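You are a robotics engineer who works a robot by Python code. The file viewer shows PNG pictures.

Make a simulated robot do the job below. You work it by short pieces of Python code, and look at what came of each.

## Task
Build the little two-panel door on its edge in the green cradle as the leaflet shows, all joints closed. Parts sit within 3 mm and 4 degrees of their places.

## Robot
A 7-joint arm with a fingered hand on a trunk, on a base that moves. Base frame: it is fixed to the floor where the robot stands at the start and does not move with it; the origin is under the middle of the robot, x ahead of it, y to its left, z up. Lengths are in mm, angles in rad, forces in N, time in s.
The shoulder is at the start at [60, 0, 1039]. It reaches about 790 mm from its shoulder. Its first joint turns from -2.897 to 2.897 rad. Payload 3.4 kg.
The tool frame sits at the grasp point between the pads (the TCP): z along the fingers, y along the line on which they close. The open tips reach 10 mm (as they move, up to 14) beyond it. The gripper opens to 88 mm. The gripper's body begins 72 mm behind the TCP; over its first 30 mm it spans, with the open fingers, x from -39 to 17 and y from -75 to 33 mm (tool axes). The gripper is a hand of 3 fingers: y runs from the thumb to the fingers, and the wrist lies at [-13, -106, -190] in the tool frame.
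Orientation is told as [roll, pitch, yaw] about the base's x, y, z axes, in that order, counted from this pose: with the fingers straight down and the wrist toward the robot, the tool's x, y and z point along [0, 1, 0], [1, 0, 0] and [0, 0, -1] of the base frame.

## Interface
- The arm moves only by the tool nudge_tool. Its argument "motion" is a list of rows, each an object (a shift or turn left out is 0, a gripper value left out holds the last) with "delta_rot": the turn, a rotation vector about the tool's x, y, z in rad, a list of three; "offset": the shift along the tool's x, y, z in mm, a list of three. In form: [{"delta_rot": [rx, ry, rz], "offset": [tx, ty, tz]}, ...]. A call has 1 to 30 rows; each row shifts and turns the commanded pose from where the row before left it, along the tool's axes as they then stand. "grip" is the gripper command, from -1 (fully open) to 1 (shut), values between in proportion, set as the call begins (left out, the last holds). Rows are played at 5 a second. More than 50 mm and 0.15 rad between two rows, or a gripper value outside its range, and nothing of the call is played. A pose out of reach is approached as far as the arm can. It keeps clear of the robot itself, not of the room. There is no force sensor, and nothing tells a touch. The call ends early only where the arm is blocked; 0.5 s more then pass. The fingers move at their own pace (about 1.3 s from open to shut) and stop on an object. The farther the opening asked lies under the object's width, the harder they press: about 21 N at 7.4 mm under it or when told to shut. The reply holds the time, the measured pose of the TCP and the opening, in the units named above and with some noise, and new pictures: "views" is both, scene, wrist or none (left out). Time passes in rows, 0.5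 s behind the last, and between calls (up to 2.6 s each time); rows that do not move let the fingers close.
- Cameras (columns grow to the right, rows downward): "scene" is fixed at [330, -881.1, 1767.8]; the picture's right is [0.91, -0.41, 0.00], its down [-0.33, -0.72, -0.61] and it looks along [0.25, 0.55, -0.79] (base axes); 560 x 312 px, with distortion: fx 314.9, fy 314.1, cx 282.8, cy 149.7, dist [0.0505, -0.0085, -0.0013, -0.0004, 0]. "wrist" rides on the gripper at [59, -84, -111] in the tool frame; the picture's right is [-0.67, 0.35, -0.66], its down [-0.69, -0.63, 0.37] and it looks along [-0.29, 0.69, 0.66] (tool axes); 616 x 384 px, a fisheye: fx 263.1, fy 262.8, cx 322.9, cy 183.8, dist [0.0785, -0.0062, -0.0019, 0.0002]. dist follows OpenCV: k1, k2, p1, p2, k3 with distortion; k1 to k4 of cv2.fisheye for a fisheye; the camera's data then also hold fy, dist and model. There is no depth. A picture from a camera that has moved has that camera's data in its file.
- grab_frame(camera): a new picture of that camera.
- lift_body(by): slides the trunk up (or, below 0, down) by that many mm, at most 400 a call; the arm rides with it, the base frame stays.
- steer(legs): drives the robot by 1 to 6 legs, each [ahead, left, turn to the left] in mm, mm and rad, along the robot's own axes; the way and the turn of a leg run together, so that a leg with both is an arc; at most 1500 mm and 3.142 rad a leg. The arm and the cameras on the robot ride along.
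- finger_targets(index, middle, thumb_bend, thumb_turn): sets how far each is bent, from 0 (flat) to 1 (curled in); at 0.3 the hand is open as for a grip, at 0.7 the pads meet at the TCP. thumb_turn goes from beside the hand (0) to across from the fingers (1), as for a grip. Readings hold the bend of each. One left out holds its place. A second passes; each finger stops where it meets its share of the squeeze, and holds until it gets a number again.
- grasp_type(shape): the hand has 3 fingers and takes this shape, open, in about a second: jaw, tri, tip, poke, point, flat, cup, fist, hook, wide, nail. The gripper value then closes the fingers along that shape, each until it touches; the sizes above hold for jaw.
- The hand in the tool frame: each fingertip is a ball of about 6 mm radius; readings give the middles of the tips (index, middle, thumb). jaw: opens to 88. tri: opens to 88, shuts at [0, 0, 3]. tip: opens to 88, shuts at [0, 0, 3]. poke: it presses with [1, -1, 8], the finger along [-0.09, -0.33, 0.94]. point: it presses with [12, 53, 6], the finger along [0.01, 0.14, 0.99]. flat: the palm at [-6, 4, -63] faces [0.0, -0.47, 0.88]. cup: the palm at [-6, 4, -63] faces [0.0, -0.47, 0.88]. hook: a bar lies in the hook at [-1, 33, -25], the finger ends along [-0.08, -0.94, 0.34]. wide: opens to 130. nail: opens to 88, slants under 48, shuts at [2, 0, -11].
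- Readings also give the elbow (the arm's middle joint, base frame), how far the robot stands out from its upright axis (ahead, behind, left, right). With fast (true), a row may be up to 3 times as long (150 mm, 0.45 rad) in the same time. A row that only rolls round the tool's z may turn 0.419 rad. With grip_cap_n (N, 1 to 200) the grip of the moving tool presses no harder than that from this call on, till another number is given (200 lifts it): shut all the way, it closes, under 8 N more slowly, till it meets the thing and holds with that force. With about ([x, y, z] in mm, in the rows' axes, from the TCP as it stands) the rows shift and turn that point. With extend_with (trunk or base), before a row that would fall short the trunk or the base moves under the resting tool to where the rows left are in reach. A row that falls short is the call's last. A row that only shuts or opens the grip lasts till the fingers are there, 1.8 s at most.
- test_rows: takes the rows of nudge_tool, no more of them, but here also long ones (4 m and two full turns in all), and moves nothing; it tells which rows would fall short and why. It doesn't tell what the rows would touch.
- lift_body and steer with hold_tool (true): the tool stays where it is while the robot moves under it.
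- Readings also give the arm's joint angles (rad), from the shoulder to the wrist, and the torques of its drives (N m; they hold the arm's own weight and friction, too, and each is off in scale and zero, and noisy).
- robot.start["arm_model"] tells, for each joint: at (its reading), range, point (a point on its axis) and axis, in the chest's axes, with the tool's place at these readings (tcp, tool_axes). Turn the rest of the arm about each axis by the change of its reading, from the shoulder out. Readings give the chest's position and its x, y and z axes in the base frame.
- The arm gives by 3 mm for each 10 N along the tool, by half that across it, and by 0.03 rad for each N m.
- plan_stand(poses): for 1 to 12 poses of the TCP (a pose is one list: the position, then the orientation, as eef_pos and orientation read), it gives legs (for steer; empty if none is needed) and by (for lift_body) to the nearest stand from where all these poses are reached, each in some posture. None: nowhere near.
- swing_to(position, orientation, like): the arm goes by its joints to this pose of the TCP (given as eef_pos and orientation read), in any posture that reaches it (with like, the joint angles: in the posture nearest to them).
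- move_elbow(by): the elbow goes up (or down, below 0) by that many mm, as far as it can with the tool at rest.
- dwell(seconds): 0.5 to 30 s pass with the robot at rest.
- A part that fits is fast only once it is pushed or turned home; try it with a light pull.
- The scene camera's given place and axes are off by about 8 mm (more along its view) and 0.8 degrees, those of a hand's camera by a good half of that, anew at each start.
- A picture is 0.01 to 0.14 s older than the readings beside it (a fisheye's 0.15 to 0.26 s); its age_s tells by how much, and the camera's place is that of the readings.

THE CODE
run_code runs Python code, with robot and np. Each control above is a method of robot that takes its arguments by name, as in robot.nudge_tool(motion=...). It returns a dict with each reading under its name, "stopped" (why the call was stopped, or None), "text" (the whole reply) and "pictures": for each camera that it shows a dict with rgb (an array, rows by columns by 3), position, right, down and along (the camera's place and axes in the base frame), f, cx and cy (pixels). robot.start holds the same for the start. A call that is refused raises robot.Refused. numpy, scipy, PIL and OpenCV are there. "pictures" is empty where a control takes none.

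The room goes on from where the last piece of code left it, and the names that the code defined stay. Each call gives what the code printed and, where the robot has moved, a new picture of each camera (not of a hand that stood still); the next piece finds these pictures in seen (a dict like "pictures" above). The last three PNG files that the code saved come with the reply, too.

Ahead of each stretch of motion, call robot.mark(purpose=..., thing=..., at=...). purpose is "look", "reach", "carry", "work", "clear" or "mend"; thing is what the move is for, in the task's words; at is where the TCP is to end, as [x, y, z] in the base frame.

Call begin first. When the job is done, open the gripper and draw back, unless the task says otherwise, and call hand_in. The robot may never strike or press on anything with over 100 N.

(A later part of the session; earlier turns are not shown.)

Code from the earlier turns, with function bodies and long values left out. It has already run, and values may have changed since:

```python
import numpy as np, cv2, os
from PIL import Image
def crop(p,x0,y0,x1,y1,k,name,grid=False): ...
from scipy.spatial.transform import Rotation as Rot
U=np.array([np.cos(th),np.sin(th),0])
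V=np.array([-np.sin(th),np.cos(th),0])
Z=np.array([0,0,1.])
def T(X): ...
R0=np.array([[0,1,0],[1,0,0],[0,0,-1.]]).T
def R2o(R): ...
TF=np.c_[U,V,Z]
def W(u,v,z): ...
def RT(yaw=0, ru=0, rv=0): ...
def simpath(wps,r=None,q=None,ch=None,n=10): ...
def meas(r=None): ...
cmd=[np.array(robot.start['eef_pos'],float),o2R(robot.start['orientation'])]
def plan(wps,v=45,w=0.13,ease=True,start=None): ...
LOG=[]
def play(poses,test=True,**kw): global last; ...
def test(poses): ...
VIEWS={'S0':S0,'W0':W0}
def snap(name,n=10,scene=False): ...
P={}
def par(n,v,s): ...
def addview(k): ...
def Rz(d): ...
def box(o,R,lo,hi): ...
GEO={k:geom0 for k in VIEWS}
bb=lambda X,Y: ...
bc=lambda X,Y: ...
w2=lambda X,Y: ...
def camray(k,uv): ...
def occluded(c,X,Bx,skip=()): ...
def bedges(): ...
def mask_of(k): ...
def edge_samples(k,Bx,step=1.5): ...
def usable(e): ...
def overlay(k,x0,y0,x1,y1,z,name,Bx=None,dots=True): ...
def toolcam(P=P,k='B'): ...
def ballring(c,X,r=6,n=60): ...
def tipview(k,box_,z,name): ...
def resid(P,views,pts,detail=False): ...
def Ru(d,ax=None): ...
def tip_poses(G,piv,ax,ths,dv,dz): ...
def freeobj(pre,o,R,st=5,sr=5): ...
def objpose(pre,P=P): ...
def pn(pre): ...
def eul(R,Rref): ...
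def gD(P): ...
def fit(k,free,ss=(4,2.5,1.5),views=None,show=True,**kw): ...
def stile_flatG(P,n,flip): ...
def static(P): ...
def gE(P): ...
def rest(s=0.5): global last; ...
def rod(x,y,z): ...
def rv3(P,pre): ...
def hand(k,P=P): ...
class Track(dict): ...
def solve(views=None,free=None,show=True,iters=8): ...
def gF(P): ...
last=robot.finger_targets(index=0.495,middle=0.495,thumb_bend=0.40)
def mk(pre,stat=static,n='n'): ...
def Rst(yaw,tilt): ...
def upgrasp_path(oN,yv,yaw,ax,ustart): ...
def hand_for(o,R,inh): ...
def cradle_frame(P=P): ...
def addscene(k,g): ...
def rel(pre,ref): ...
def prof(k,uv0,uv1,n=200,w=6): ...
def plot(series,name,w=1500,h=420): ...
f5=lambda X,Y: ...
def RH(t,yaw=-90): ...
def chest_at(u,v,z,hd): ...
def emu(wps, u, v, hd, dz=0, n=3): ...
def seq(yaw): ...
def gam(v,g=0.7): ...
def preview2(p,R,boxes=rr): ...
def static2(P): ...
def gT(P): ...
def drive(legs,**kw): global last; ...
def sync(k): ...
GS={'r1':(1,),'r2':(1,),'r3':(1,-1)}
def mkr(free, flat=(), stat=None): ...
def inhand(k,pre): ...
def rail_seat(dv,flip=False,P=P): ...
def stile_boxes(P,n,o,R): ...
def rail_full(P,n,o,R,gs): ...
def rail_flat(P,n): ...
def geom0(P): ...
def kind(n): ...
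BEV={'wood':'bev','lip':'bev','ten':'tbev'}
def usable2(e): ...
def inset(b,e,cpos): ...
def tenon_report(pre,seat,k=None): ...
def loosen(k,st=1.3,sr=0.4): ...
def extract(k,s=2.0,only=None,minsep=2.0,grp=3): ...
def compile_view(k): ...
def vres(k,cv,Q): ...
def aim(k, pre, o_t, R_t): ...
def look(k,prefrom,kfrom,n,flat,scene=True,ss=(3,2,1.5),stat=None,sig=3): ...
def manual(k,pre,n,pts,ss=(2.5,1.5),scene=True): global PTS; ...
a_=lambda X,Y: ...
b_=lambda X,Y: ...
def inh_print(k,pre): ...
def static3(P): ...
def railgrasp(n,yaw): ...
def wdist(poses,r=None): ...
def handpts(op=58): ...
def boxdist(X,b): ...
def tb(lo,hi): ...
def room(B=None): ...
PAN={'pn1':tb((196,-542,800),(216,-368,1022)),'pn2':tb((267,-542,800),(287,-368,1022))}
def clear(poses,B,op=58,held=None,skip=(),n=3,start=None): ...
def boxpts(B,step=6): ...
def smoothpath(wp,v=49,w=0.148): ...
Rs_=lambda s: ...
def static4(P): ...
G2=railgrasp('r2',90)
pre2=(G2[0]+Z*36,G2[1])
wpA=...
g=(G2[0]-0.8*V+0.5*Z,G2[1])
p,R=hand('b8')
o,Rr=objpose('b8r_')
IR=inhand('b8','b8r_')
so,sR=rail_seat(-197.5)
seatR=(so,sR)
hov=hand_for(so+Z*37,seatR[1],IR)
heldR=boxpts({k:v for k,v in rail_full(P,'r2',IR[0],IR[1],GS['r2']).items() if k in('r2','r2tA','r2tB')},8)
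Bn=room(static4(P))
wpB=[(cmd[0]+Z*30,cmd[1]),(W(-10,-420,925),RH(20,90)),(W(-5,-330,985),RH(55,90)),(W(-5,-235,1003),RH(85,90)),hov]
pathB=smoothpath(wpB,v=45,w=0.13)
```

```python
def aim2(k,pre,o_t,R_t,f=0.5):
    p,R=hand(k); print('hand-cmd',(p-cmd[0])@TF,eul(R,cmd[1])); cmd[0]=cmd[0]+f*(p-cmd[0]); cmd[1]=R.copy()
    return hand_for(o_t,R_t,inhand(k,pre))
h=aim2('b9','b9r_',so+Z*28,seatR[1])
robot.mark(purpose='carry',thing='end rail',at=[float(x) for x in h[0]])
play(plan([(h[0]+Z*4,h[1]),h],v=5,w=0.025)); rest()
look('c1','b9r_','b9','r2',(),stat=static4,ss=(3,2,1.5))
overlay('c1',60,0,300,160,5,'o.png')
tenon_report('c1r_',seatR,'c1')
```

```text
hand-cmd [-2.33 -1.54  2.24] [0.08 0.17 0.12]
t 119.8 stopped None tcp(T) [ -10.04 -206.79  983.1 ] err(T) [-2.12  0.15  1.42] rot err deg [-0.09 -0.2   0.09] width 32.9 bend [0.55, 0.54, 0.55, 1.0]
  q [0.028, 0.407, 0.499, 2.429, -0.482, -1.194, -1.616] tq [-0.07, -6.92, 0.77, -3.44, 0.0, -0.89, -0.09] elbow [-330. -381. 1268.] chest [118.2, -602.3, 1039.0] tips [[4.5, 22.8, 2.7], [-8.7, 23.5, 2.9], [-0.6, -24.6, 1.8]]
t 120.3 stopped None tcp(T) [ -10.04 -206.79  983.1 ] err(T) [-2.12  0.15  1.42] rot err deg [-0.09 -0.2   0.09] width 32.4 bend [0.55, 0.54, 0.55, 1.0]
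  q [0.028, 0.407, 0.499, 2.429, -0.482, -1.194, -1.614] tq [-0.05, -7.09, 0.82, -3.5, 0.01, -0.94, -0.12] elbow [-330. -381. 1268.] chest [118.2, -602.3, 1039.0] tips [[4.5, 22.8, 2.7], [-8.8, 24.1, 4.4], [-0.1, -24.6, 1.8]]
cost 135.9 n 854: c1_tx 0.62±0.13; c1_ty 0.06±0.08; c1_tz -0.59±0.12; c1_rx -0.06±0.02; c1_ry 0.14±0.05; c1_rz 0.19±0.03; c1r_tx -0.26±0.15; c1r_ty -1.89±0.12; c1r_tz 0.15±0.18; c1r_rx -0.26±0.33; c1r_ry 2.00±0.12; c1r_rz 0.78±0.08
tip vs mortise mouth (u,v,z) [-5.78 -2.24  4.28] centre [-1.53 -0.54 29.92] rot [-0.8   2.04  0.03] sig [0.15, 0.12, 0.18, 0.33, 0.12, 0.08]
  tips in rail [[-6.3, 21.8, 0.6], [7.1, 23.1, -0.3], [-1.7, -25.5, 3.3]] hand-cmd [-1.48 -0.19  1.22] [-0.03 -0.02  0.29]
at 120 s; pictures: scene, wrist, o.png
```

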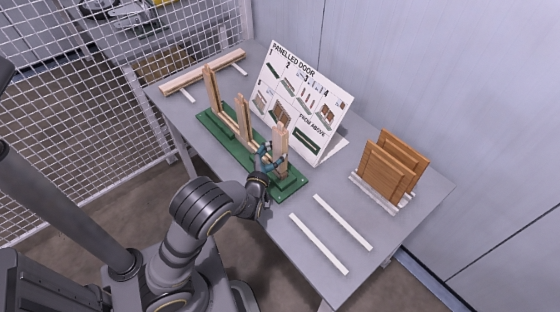

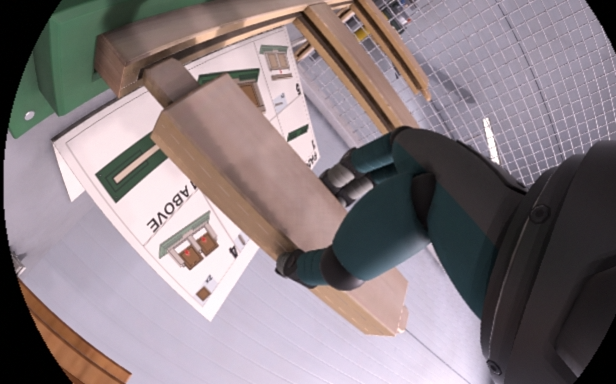

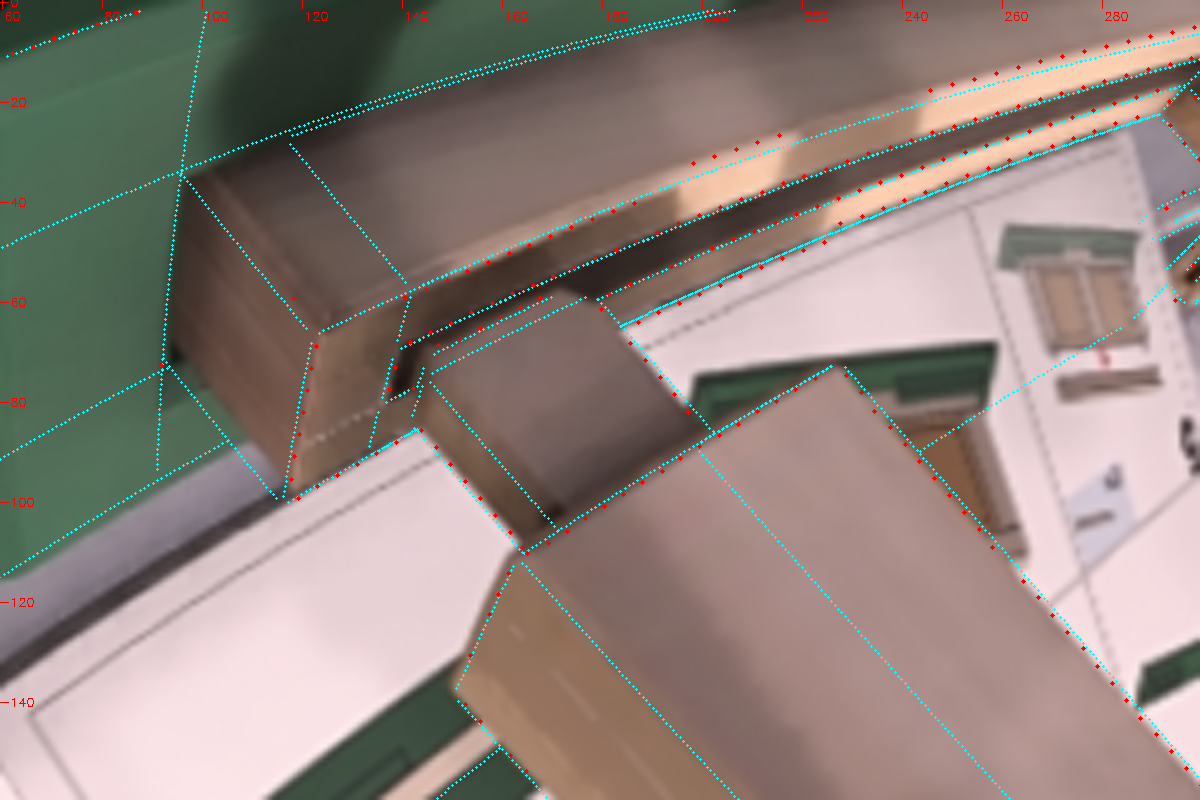

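```python
rest()
look('c2','c1r_','c1','r2',(),stat=static4,ss=(3,2,1.5))
tenon_report('c2r_',seatR,'c2')
for k in ('b8','b9','c1','c2'):
    I_=inhand(k,k+'r_'); print(k,I_[0],np.degrees(Rot.from_matrix(I_[1]@np.diag([-1,1,-1.])).as_rotvec()))
```

```text
t 120.8 stopped None tcp(T) [ -10.04 -206.79  983.2 ] err(T) [-2.12  0.15  1.52] rot err deg [-0.09 -0.2   0.09] width 32.4 bend [0.55, 0.54, 0.55, 1.0]
  q [0.028, 0.407, 0.499, 2.429, -0.482, -1.194, -1.614] tq [-0.09, -6.88, 0.76, -3.43, 0.01, -0.96, -0.11] elbow [-330. -381. 1268.] chest [118.2, -602.3, 1039.0] tips [[4.5, 22.8, 2.7], [-8.8, 24.1, 4.4], [-0.1, -24.6, 1.8]]
cost 131.6 n 848: c2_tx 0.65±0.13; c2_ty 0.02±0.09; c2_tz -0.61±0.12; c2_rx -0.06±0.02; c2_ry 0.14±0.05; c2_rz 0.20±0.03; c2r_tx 0.03±0.15; c2r_ty -0.06±0.12; c2r_tz 0.00±0.19; c2r_rx -0.12±0.33; c2r_ry 0.05±0.12; c2r_rz -0.03±0.08
tip vs mortise mouth (u,v,z) [-5.88 -2.24  4.36] centre [-1.53 -0.6  30.  ] rot [-0.78  2.08 -0.09] sig [0.15, 0.12, 0.19, 0.33, 0.12, 0.08]
  tips in rail [[-6.3, 21.9, 0.6], [7.1, 23.1, -0.3], [-1.7, -25.5, 3.2]] hand-cmd [-1.45 -0.23  1.25] [-0.02 -0.02  0.3 ]
b8 [-0.58  0.17  3.83] [-1.57  0.01 -0.2 ]
b9 [-0.94  1.37  4.4 ] [-2.12  1.79  0.92]
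c1 [-1.64  0.98  4.39] [-1.89  3.83  0.1 ]
c2 [-1.68  0.96  4.36] [-1.76  3.88  0.12]
at 121 s; pictures: scene, wrist
```

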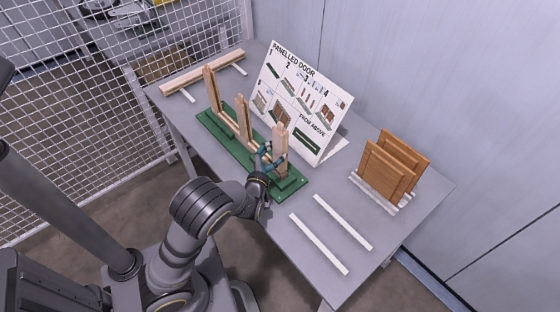

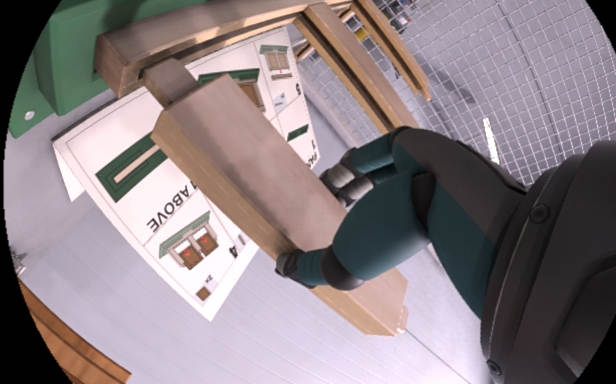

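```python
h=aim2('c2','c2r_',so+Z*27+V*0.6,seatR[1],f=0.8)
robot.mark(purpose='carry',thing='end rail',at=[float(x) for x in h[0]])
play(plan([h],v=3,w=0.02)); rest()
look('c3','c2r_','c2','r2',(),stat=static4,ss=(3,2,1.5))
overlay('c3',60,0,300,160,5,'o.png')
tenon_report('c3r_',seatR,'c3')
```

```text
hand-cmd [-1.45 -0.23  1.25] [-0.02 -0.02  0.3 ]
t 121.9 stopped None tcp(T) [  -8.1  -207.26  978.9 ] err(T) [-0.32 -1.31 -0.86] rot err deg [-0.23 -0.29 -0.34] width 32.4 bend [0.55, 0.54, 0.55, 1.0]
  q [0.017, 0.464, 0.487, 2.416, -0.487, -1.257, -1.665] tq [-0.55, -6.9, 0.76, -3.52, -0.09, -1.01, -0.15] elbow [-321. -384. 1255.] chest [118.2, -602.3, 1039.0] tips [[4.5, 22.8, 2.7], [-8.8, 24.1, 4.4], [-0.1, -24.6, 1.8]]
t 122.4 stopped None tcp(T) [  -8.07 -207.16  979.  ] err(T) [-0.29 -1.22 -0.76] rot err deg [-0.47 -0.45 -0.34] width 32.4 bend [0.55, 0.54, 0.55, 1.0]
  q [0.017, 0.464, 0.487, 2.416, -0.487, -1.257, -1.665] tq [-0.16, -7.54, 0.97, -3.2, -0.03, -0.93, -0.11] elbow [-321. -384. 1255.] chest [118.2, -602.3, 1039.0] tips [[4.5, 22.8, 2.7], [-8.8, 24.1, 4.4], [-0.1, -24.6, 1.8]]
cost 125.5 n 841: c3_tx -0.24±0.14; c3_ty 0.33±0.09; c3_tz 0.63±0.11; c3_rx 0.03±0.03; c3_ry 0.16±0.05; c3_rz 0.13±0.03; c3r_tx 1.19±0.14; c3r_ty 0.56±0.12; c3r_tz 0.70±0.19; c3r_rx 0.32±0.35; c3r_ry -0.04±0.12; c3r_rz -0.18±0.08
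tip vs mortise mouth (u,v,z) [ 0.18 -0.11  0.91] centre [-0.35  0.43 26.64] rot [-0.25 -0.24  0.24] sig [0.14, 0.12, 0.19, 0.35, 0.12, 0.08]
  tips in rail [[-6.3, 21.8, 0.5], [7.1, 23.1, -0.4], [-1.6, -25.5, 3.5]] hand-cmd [-0.42 -0.21 -0.31] [-0.34 -0.19 -0.14]
at 122 s; pictures: scene, wrist, o.png
```

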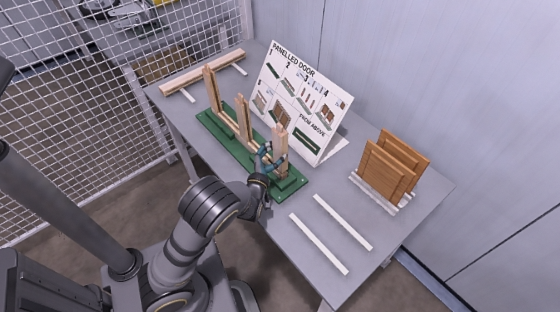

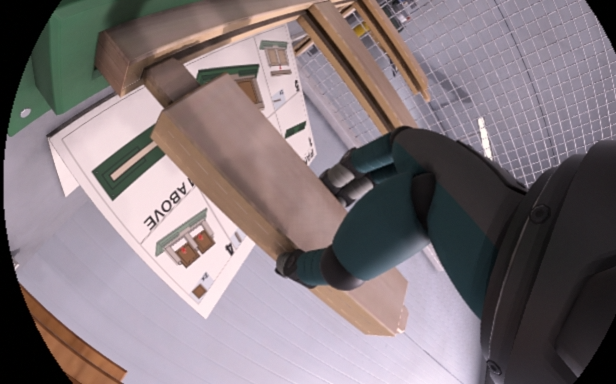

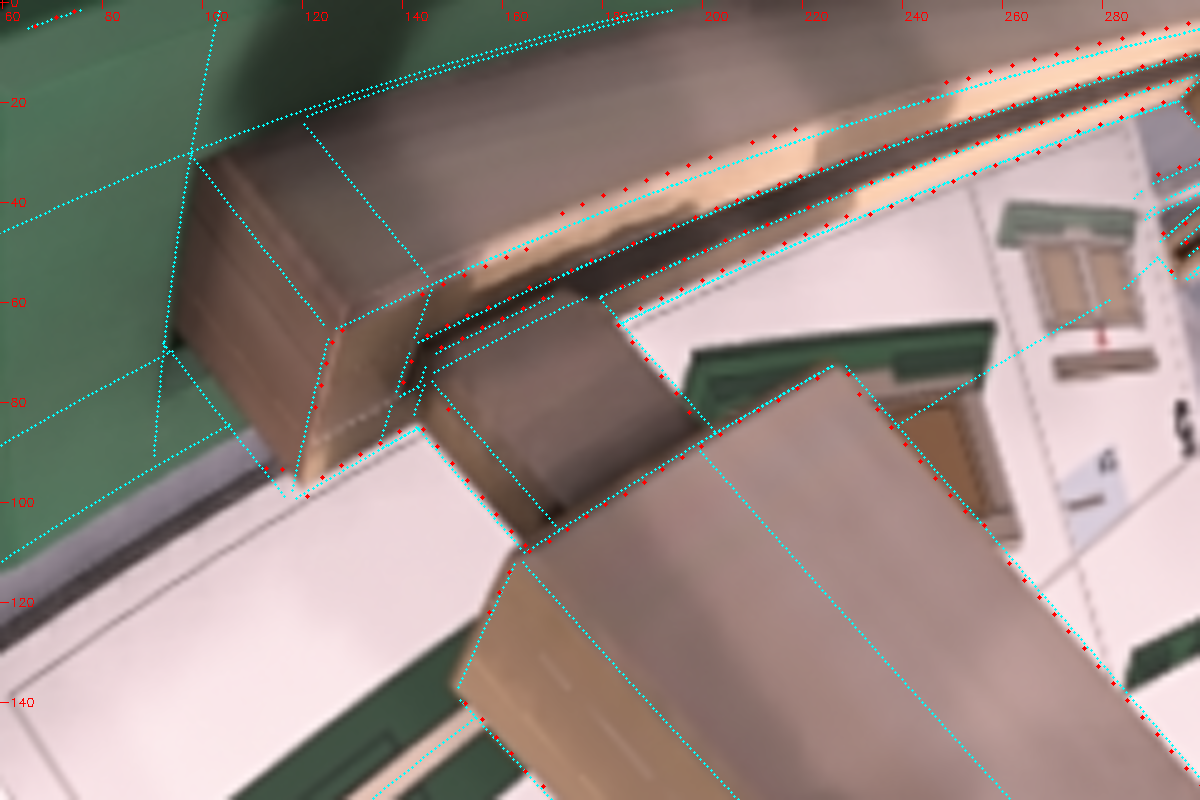

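```python
tgt=cmd[0]-Z*29.8+V*0.3
robot.mark(purpose='work',thing='end rail',at=[float(x) for x in tgt])
play(plan([(tgt,cmd[1])],v=4.5)); rest()
look('c4','c3r_','c3','r2',(),stat=static4,ss=(3,2,1.5))
overlay('c4',60,0,300,160,5,'o.png')
tenon_report('c4r_',seatR,'c4')
```

```text
t 124.4 stopped None tcp(T) [  -9.   -206.06  953.6 ] err(T) [-1.22 -0.41  3.64] rot err deg [-0.13 -0.7  -0.22] width 32.2 bend [0.55, 0.53, 0.55, 1.0]
  q [-0.007, 0.59, 0.454, 2.384, -0.511, -1.325, -1.731] tq [0.37, -4.97, -0.67, -0.6, 0.33, 0.58, 0.0] elbow [-295. -392. 1238.] chest [117.9, -602.2, 1039.2] tips [[4.0, 23.4, 2.7], [-9.0, 24.4, 3.4], [-1.3, -25.2, 1.5]]
t 124.9 stopped None tcp(T) [  -9.   -206.06  953.4 ] err(T) [-1.22 -0.41  3.44] rot err deg [-0.13 -0.7  -0.22] width 32.2 bend [0.55, 0.53, 0.55, 1.0]
  q [-0.007, 0.592, 0.452, 2.382, -0.513, -1.328, -1.731] tq [0.67, -5.08, -0.59, -0.17, 0.46, 0.67, 0.04] elbow [-293. -387. 1239.] chest [117.8, -602.3, 1039.1] tips [[4.0, 23.4, 2.7], [-9.0, 24.4, 3.4], [-1.3, -25.2, 1.5]]
cost 128.1 n 794: c4_tx 0.33±0.12; c4_ty 0.01±0.08; c4_tz -0.37±0.07; c4_rx -0.00±0.03; c4_ry 0.23±0.05; c4_rz -0.01±0.03; c4r_tx -0.60±0.11; c4r_ty -0.21±0.13; c4r_tz -0.54±0.19; c4r_rx 0.73±0.39; c4r_ry 0.37±0.14; c4r_rz -0.10±0.10
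tip vs mortise mouth (u,v,z) [ -0.13   1.05 -25.08] centre [-0.68  0.71  0.65] rot [ 0.16 -0.25  1.09] sig [0.11, 0.13, 0.19, 0.39, 0.14, 0.1]
  tips in rail [[-6.2, 22.1, 0.2], [6.8, 23.2, 0.4], [-0.8, -26.3, 4.4]] hand-cmd [-0.82 -0.47  3.06] [-0.03 -0.5  -0.16]
at 125 s; pictures: scene, wrist, o.png
```

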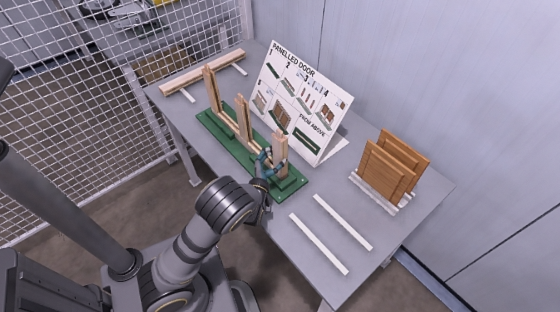

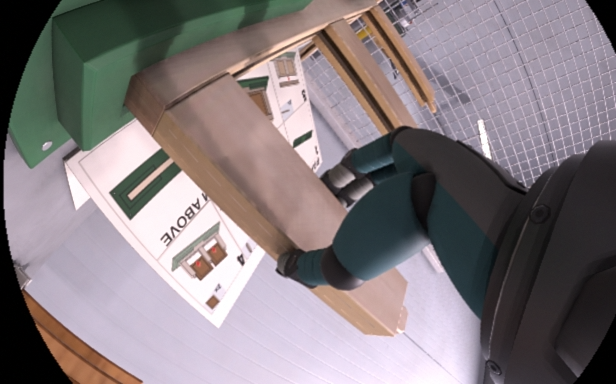

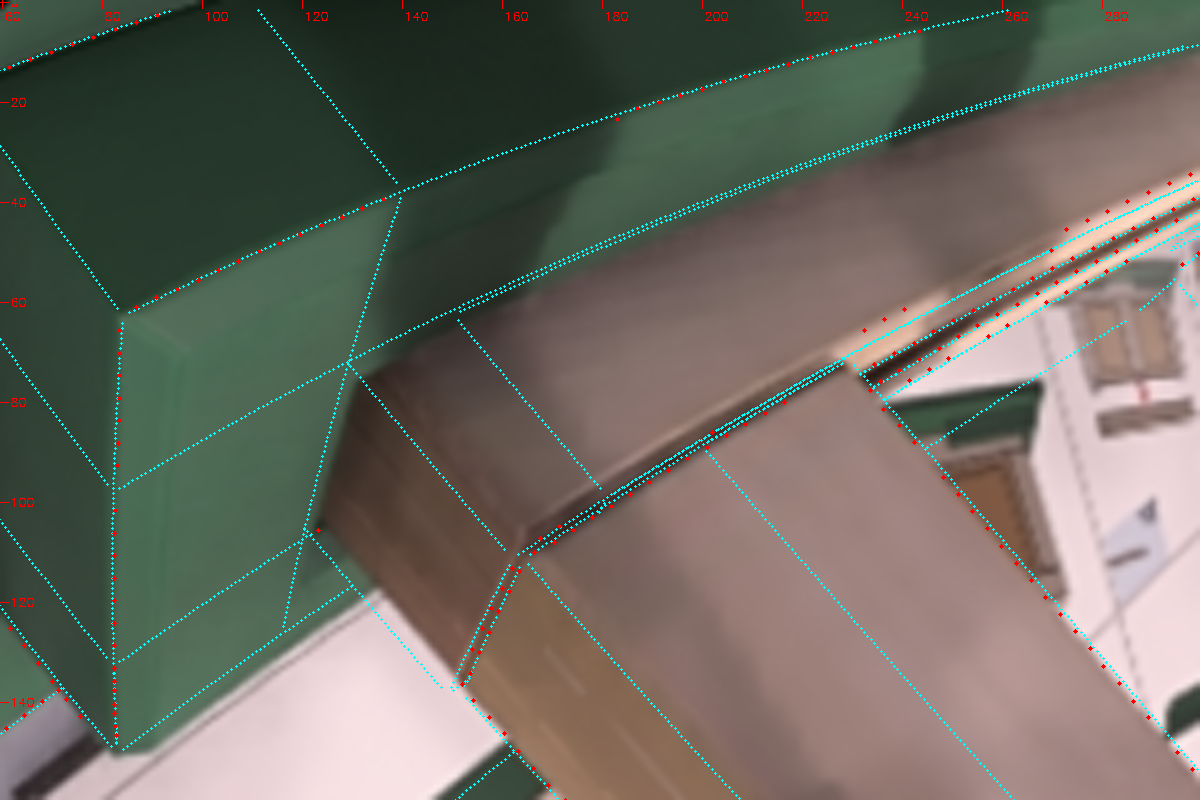

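```python
ims=[VIEWS[k]['rgb'].astype(np.float32) for k in ('Sb9','Sc1','Sc2','Sc3','Sc4','Sb3','Sb4','Sb5','Sb6')]
avg=np.mean(ims,0); VIEWS['Sp']=dict(VIEWS['Sc4']); VIEWS['Sp']['rgb']=avg; VIEWS['Sp'].pop('spl',None)
c=crop(VIEWS['Sp'],340,115,445,225,10,'p.png',10)
print(BEV)
```

```text
{'wood': 'bev', 'lip': 'bev', 'ten': 'tbev'}
at 125 s; pictures: p.png
```

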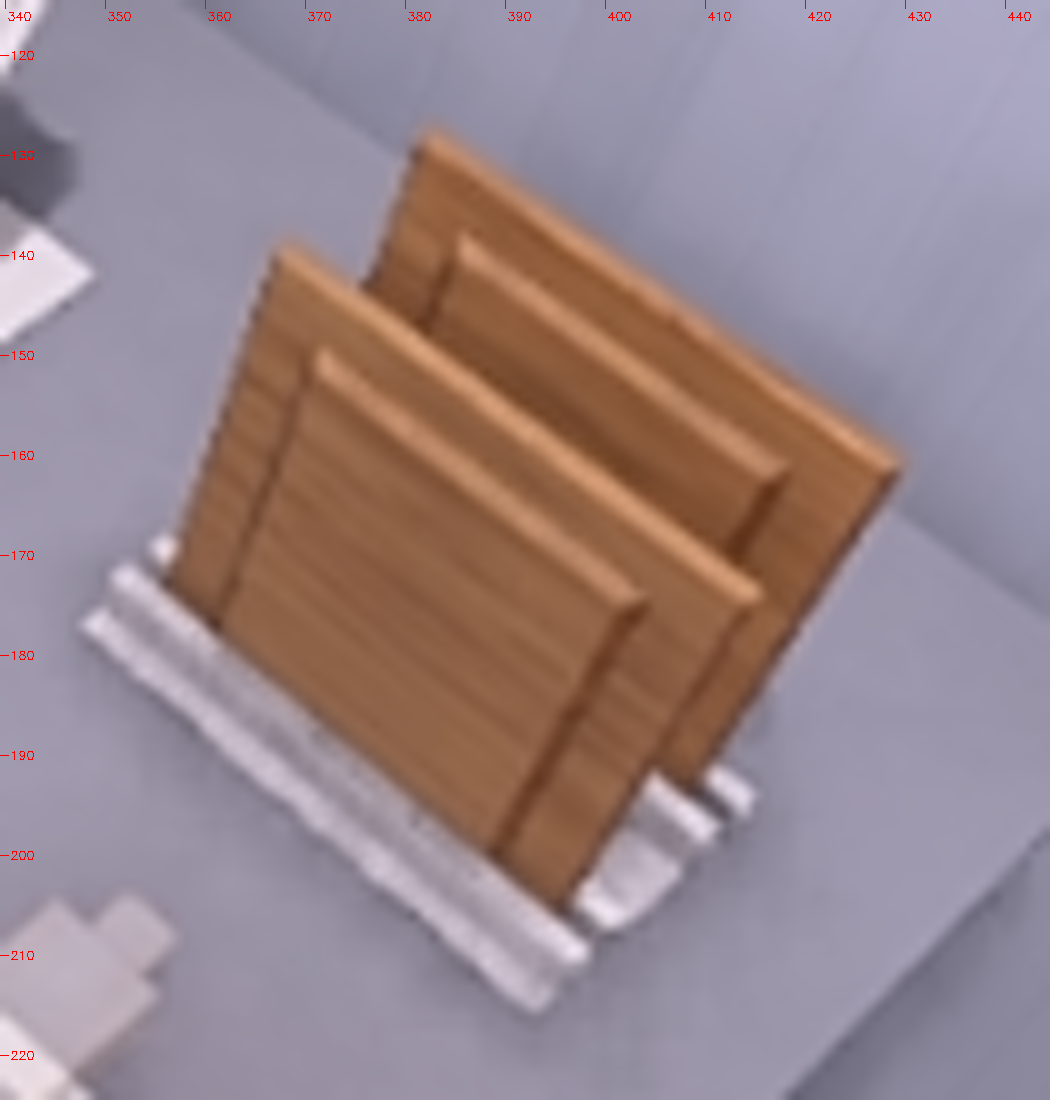

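```python
par('pW',170,4); par('pH',207,0.5); par('pT',7.5,0.7); par('pMx',27,5); par('pMy',27,5); par('pF',8,3)
def panel_boxes(P,n,o,R):
    w=P['pW']/2; h=P['pH']/2; t=P['pT']/2
    return {n:(o,R,np.array([w,h,t])), n+'f':box(o,R,(-w+P['pMx'],-h+P['pMy'],-t-P['pF']),(w-P['pMx'],h-P['pMy'],-t))}
Rp0=np.c_[V,Z,U]
freeobj('P1_',W(206,-455,1020-103.5),Rp0,8,(1,1,0.3)); freeobj('P2_',W(277,-455,1020-103.5),Rp0,8,(1,1,0.3))
freeobj('R2_',seatR[0]+0.7*V,seatR[1],1,0.5)
def static5(P):
    B=static4(P); B.update(rail_full(P,'r2',*objpose('R2_',P),GS['r2'])); return B
def gpan(P):
    B={}
    B.update(panel_boxes(P,'p1',*objpose('P1_',P))); B.update(panel_boxes(P,'p2',*objpose('P2_',P))); return B
GEO['Sp']=gpan; VIEWS['Sp']['masks']=[]
overlay('Sp',340,115,445,225,10,'p.png',dots=False)
for k in ('b9','b8'):
    overlay(k,0,0,616,384,2,k+'.png',Bx=gpan(P),dots=False)
```

```text
at 125 s; pictures: p.png, b9.png, b8.png
```

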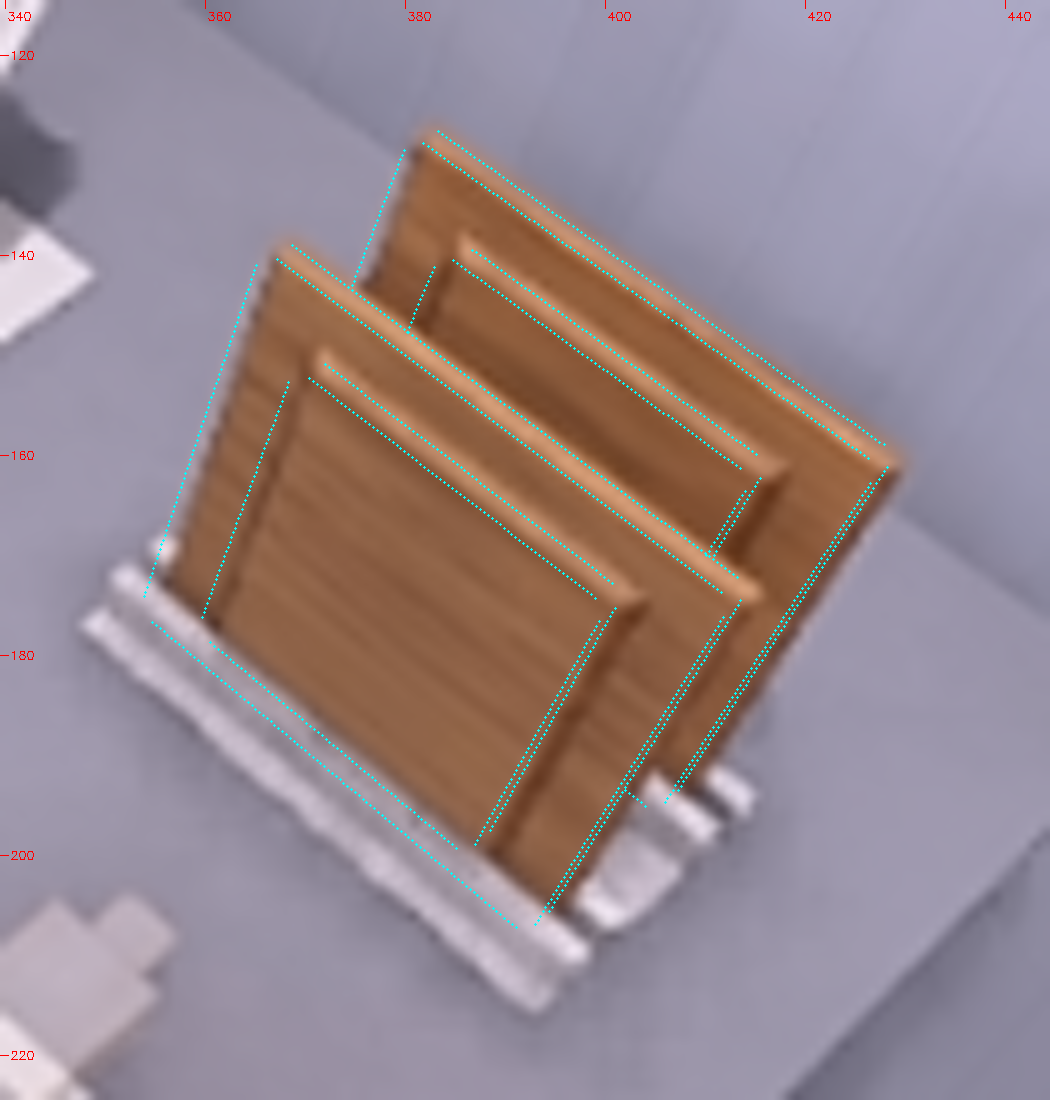

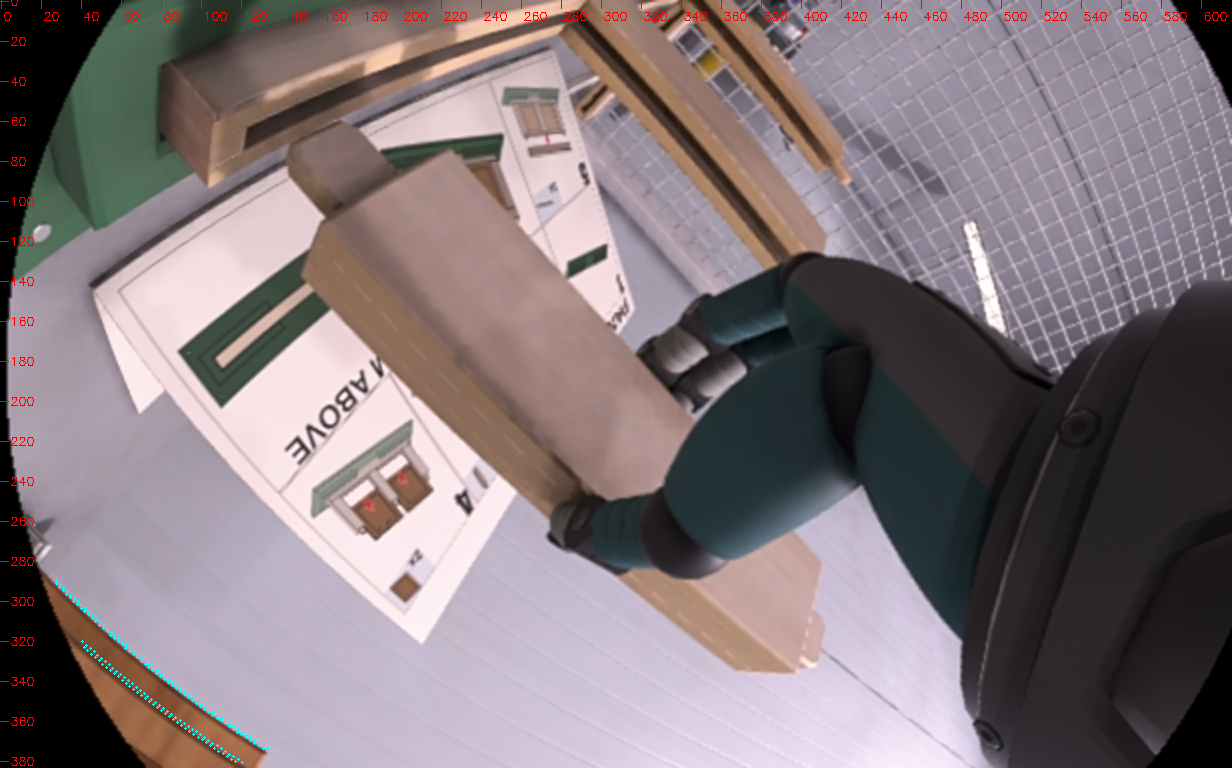

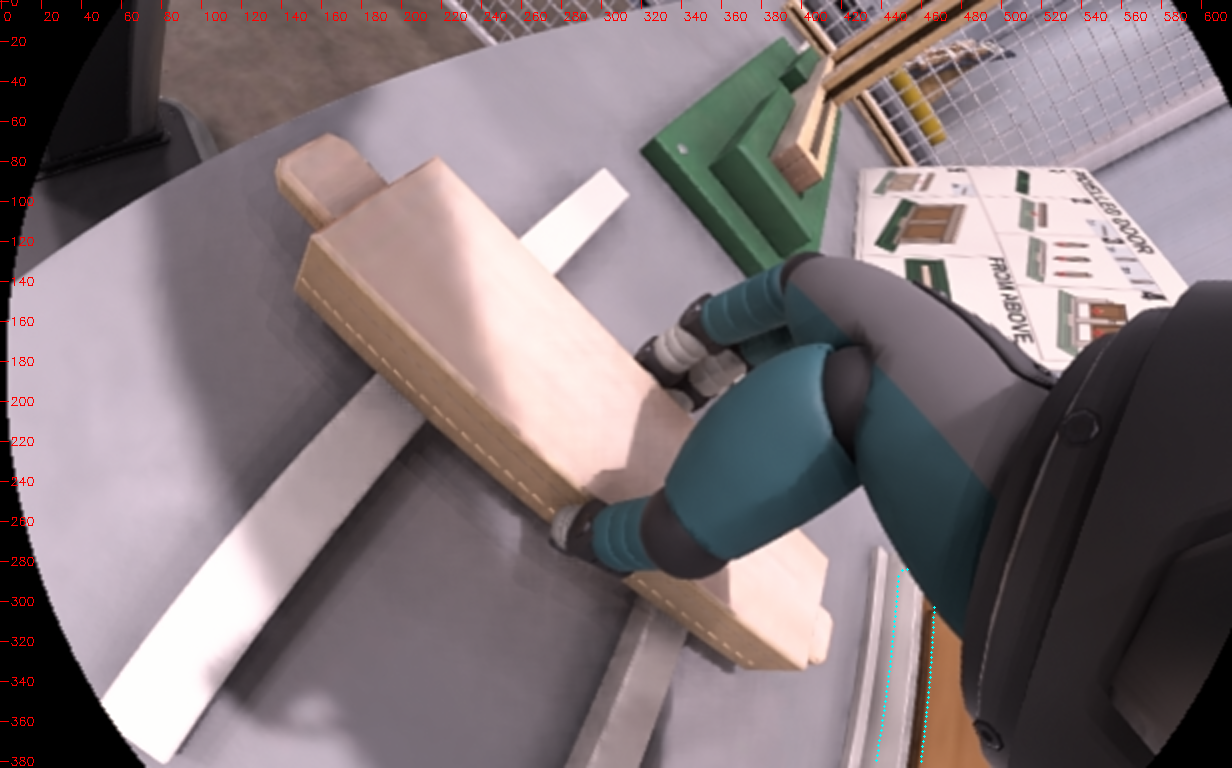

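```python
P['P1_tx']=-5; P['P2_tx']=-5; P['P1_tz']=3; P['P2_tz']=3
for k in ('b9','c4','b7','b1'):
    g0=GEO[k]
    GEO[k]=(lambda g0:(lambda P:{**g0(P),**gpan(P)}))(g0)
fr=pn('P1_')+pn('P2_')+['pW','pT','pMx','pMy','pF']
det=fit('Sp',fr,views=['Sp','b9','c4','b7'],ss=(2.5,1.5,1.2),minsep=1.0,only=lambda e:e['n'][:2] in('p1','p2'))
print([d for d in det])
overlay('Sp',340,115,445,225,10,'p.png')
overlay('c4',0,230,160,384,6,'o.png')
for pre in ('P1_','P2_'):
    o,R=objpose(pre); print(T(o),T(o+R[:,1]*P['pH']/2),eul(R,Rp0))
```

```text
cost 66.5 n 215: P1_tx -4.32±1.89; P1_ty -2.45±0.38; P1_tz 2.53±0.44; P1_rx 0.66±0.15; P1_ry 0.85±0.26; P1_rz -0.33±0.14; P2_tx -1.41±2.78; P2_ty -2.09±5.72; P2_tz 3.37±4.59; P2_rx -1.00±0.48; P2_ry -0.33±0.51; P2_rz 0.04±0.29; pW 169.28±3.78; pT 5.30±0.44; pMx 27.93±0.29; pMy 26.73±0.27; pF 7.12±0.40
[('Sp', 'p1', (-1, -1, -1), (1, -1, -1), 11, 0.14, 0.53), ('Sp', 'p1', (-1, 1, -1), (1, 1, -1), 3, -0.29, 0.06), ('Sp', 'p1', (-1, 1, 1), (1, 1, 1), 11, 0.21, 0.18), ('Sp', 'p1', (1, -1, -1), (1, 1, -1), 8, -0.37, 0.14), ('Sp', 'p1f', (-1, -1, -1), (1, -1, -1), 7, 0.3, 0.14), ('Sp', 'p1f', (-1, 1, -1), (1, 1, -1), 8, -0.25, 0.11), ('Sp', 'p1f', (-1, 1, 1), (1, 1, 1), 8, 0.34, 0.14), ('Sp', 'p1f', (1, -1, -1), (1, 1, -1), 6, 0.09, 0.12), ('Sp', 'p2', (-1, -1, -1), (1, -1, -1), 1, -0.03, 0.0), ('Sp', 'p2', (-1, 1, -1), (1, 1, -1), 12, -0.27, 0.1), ('Sp', 'p2', (1, -1, -1), (1, 1, -1), 3, -0.02, 0.09), ('Sp', 'p2f', (-1, 1, -1), (1, 1, -1), 8, -0.02, 0.04), ('Sp', 'p2f', (-1, 1, 1), (1, 1, 1), 8, 0.39, 0.07), ('Sp', 'p2f', (1, -1, -1), (1, 1, -1), 2, 0.1, 0.58), ('b9', 'p1', (1, -1, -1), (1, 1, -1), 18, -0.71, 0.15), ('b9', 'p1', (1, -1, 1), (1, 1, 1), 19, 0.36, 0.17), ('c4', 'p1', (1, -1, -1), (1, 1, -1), 19, -0.14, 0.21), ('c4', 'p1', (1, -1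, 1), (1, 1, 1), 10, 0.8, 0.09), ('b7', 'p1', (-1, -1, -1), (1, -1, -1), 8, -0.24, 0.25), ('b7', 'p1', (1, -1, -1), (1, 1, -1), 5, -0.02, 0.2), ('b7', 'p1f', (-1, -1, -1), (1, -1, -1), 15, -0.03, 0.2), ('b7', 'p1f', (1, -1, -1), (1, 1, -1), 7, -0.02, 0.12)]
[[ 208.53 -459.32  914.05]] [[ 209.72 -458.71 1017.54]] [-0.33  0.66  0.85]
[[ 280.37 -456.41  914.41]] [[ 278.56 -456.48 1017.89]] [ 0.04 -1.   -0.33]
at 125 s; pictures: p.png, o.png
```

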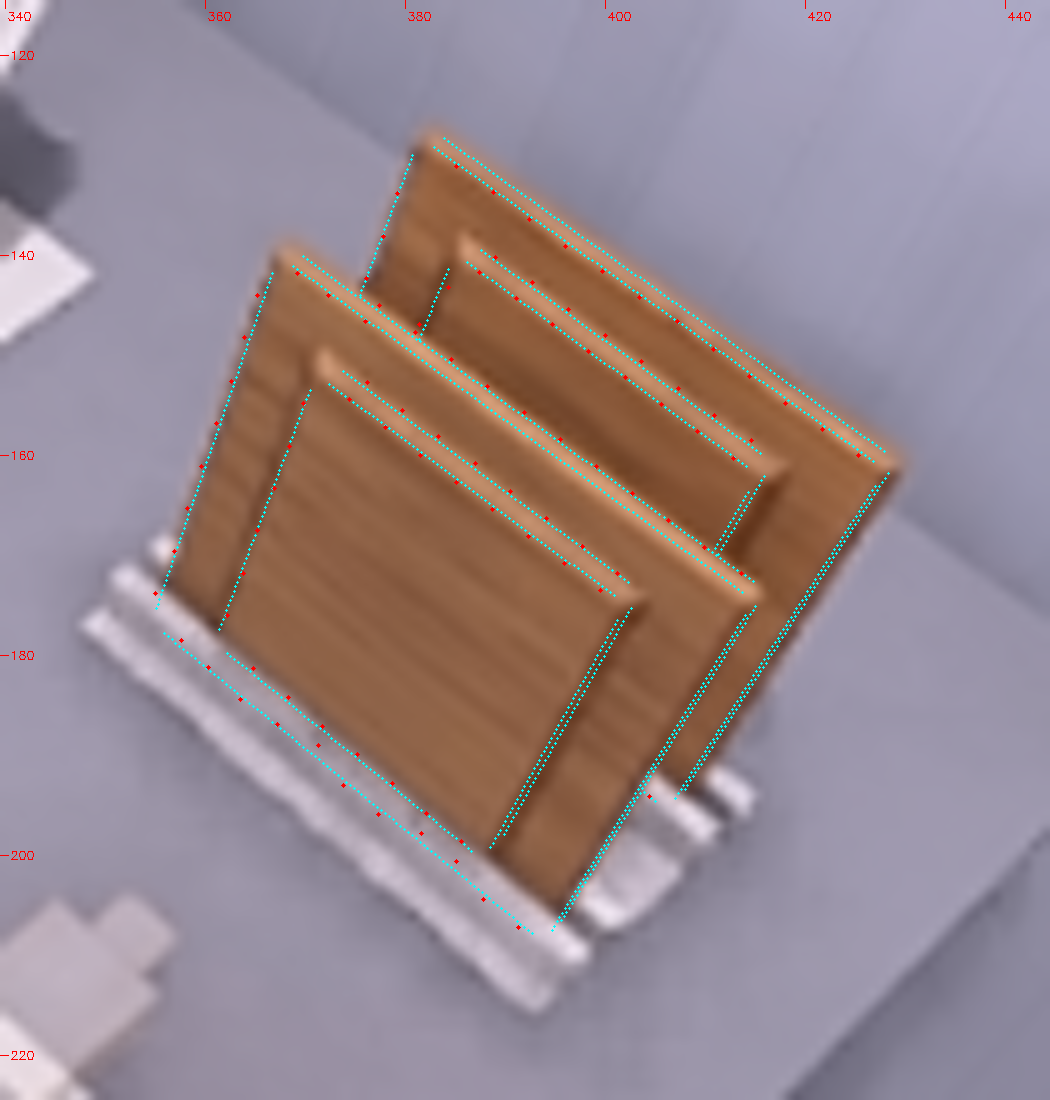

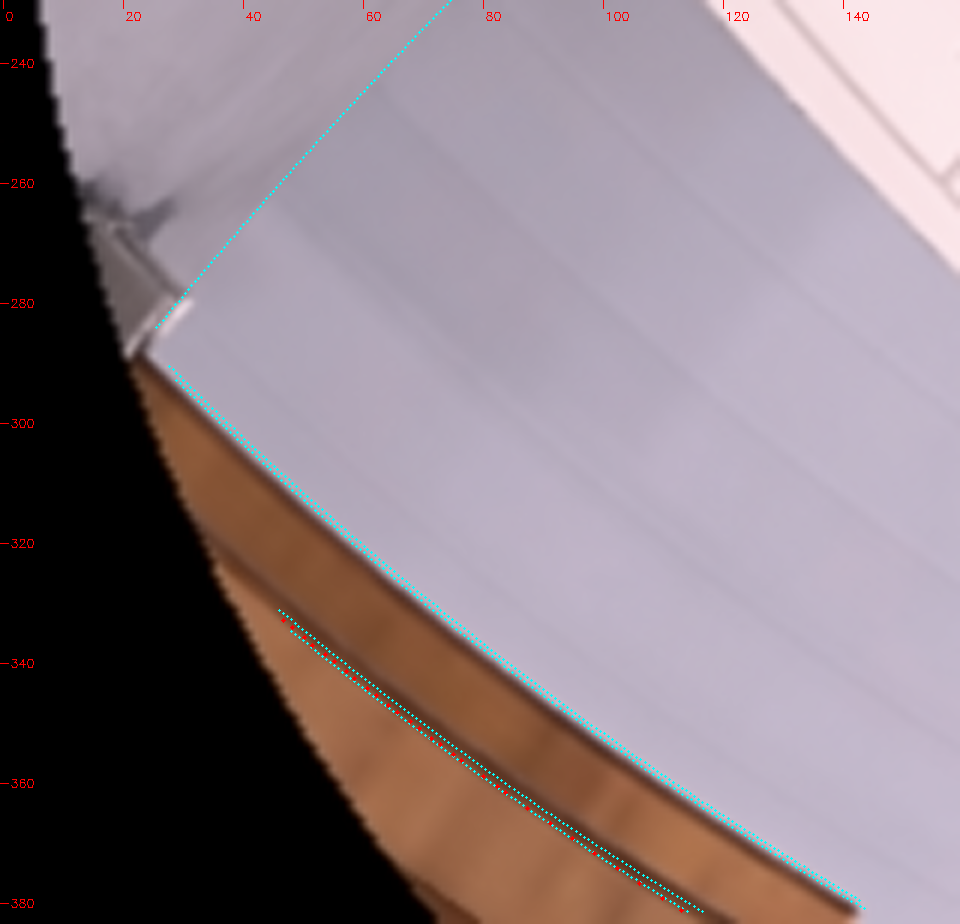

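```python
print(robot.start['text'])
print([r.get('stands out') for r in LOG if 'stands out' in r][::6])
def pose_read(p,R):
    e=Rot.from_matrix(R@R0.T).as_euler('xyz'); return [float(x) for x in p]+[float(x) for x in e]
print(pose_read(*meas()),last['orientation'])
ps=[(W(209,-460,1007),RT(0)),(W(280,-460,1007),RT(0)),(W(270,-460,1070),RT(0)),(W(-3,91,1285),RT(0)),(W(-3,-107,1285),RT(0)),(W(-3,91,1045),RT(0)),(W(-3,-107,1045),RT(0))]
r=robot.plan_stand(poses=[pose_read(*p) for p in ps]); print(r['text'])
Image.fromarray(cv2.resize(np.clip(VIEWS['Sc4']['rgb'][170:,20:340]*1.6,0,255).astype(np.uint8),None,fx=4,fy=4,interpolation=cv2.INTER_CUBIC)).save('s.png')
```

```text
t: 0.0
eef_pos: [188.3, -325.3, 1141.6]
orientation: [0.0, -0.002, 0.0]
width: 87.3
shape: jaw
bend: [0.3, 0.3, 0.3, 0.97]
fingertips: [[5.2, 49.3, 2.3], [-9.1, 49.9, 2.9], [0.7, -50.0, 1.3]]
joint angles: [-0.243, -0.52, -1.295, 1.606, 0.068, 1.365, -1.1]
joint torques: [-0.24, 3.1, 2.36, -4.51, 0.46, -0.13, -0.07]
elbow: [-50.8, -64.2, 1270.9]
trunk travel left (down, up): [-512.0, 78.0]
robot x, y, heading: [3.8, 2.4, 0.003]
stands out: [251.0, 245.0, 238.0, 385.0]
chest position: [-0.9, 0.0, 1038.7]
chest axes: [[1.0, 0.0, 0.001], [0.0, 1.0, 0.0], [-0.001, 0.0, 1.0]]
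[[443.0, 245.0, 239.0, 237.0], [607.0, 245.0, 280.0, 237.0], [541.0, 245.0, 461.0, 237.0], [573.0, 245.0, 408.0, 237.0], [574.0, 245.0, 238.0, 296.0], [579.0, 260.0, 275.0, 279.0], [621.0, 262.0, 277.0, 279.0], [426.0, 262.0, 503.0, 278.0], [423.0, 262.0, 505.0, 278.0], [425.0, 262.0, 505.0, 278.0], [542.0, 262.0, 277.0, 278.0], [370.0, 262.0, 696.0, 278.0], [611.0, 262.0, 277.0, 279.0], [472.0, 262.0, 314.0, 278.0], [473.0, 262.0, 316.0, 278.0]]
[570.2, -330.3, 953.4, -1.651, 0.0030000000000001137, 1.819] [-1.651, 0.003, 1.819]
legs: None
by: None
at 125 s; pictures: scene, wrist, s.png
```

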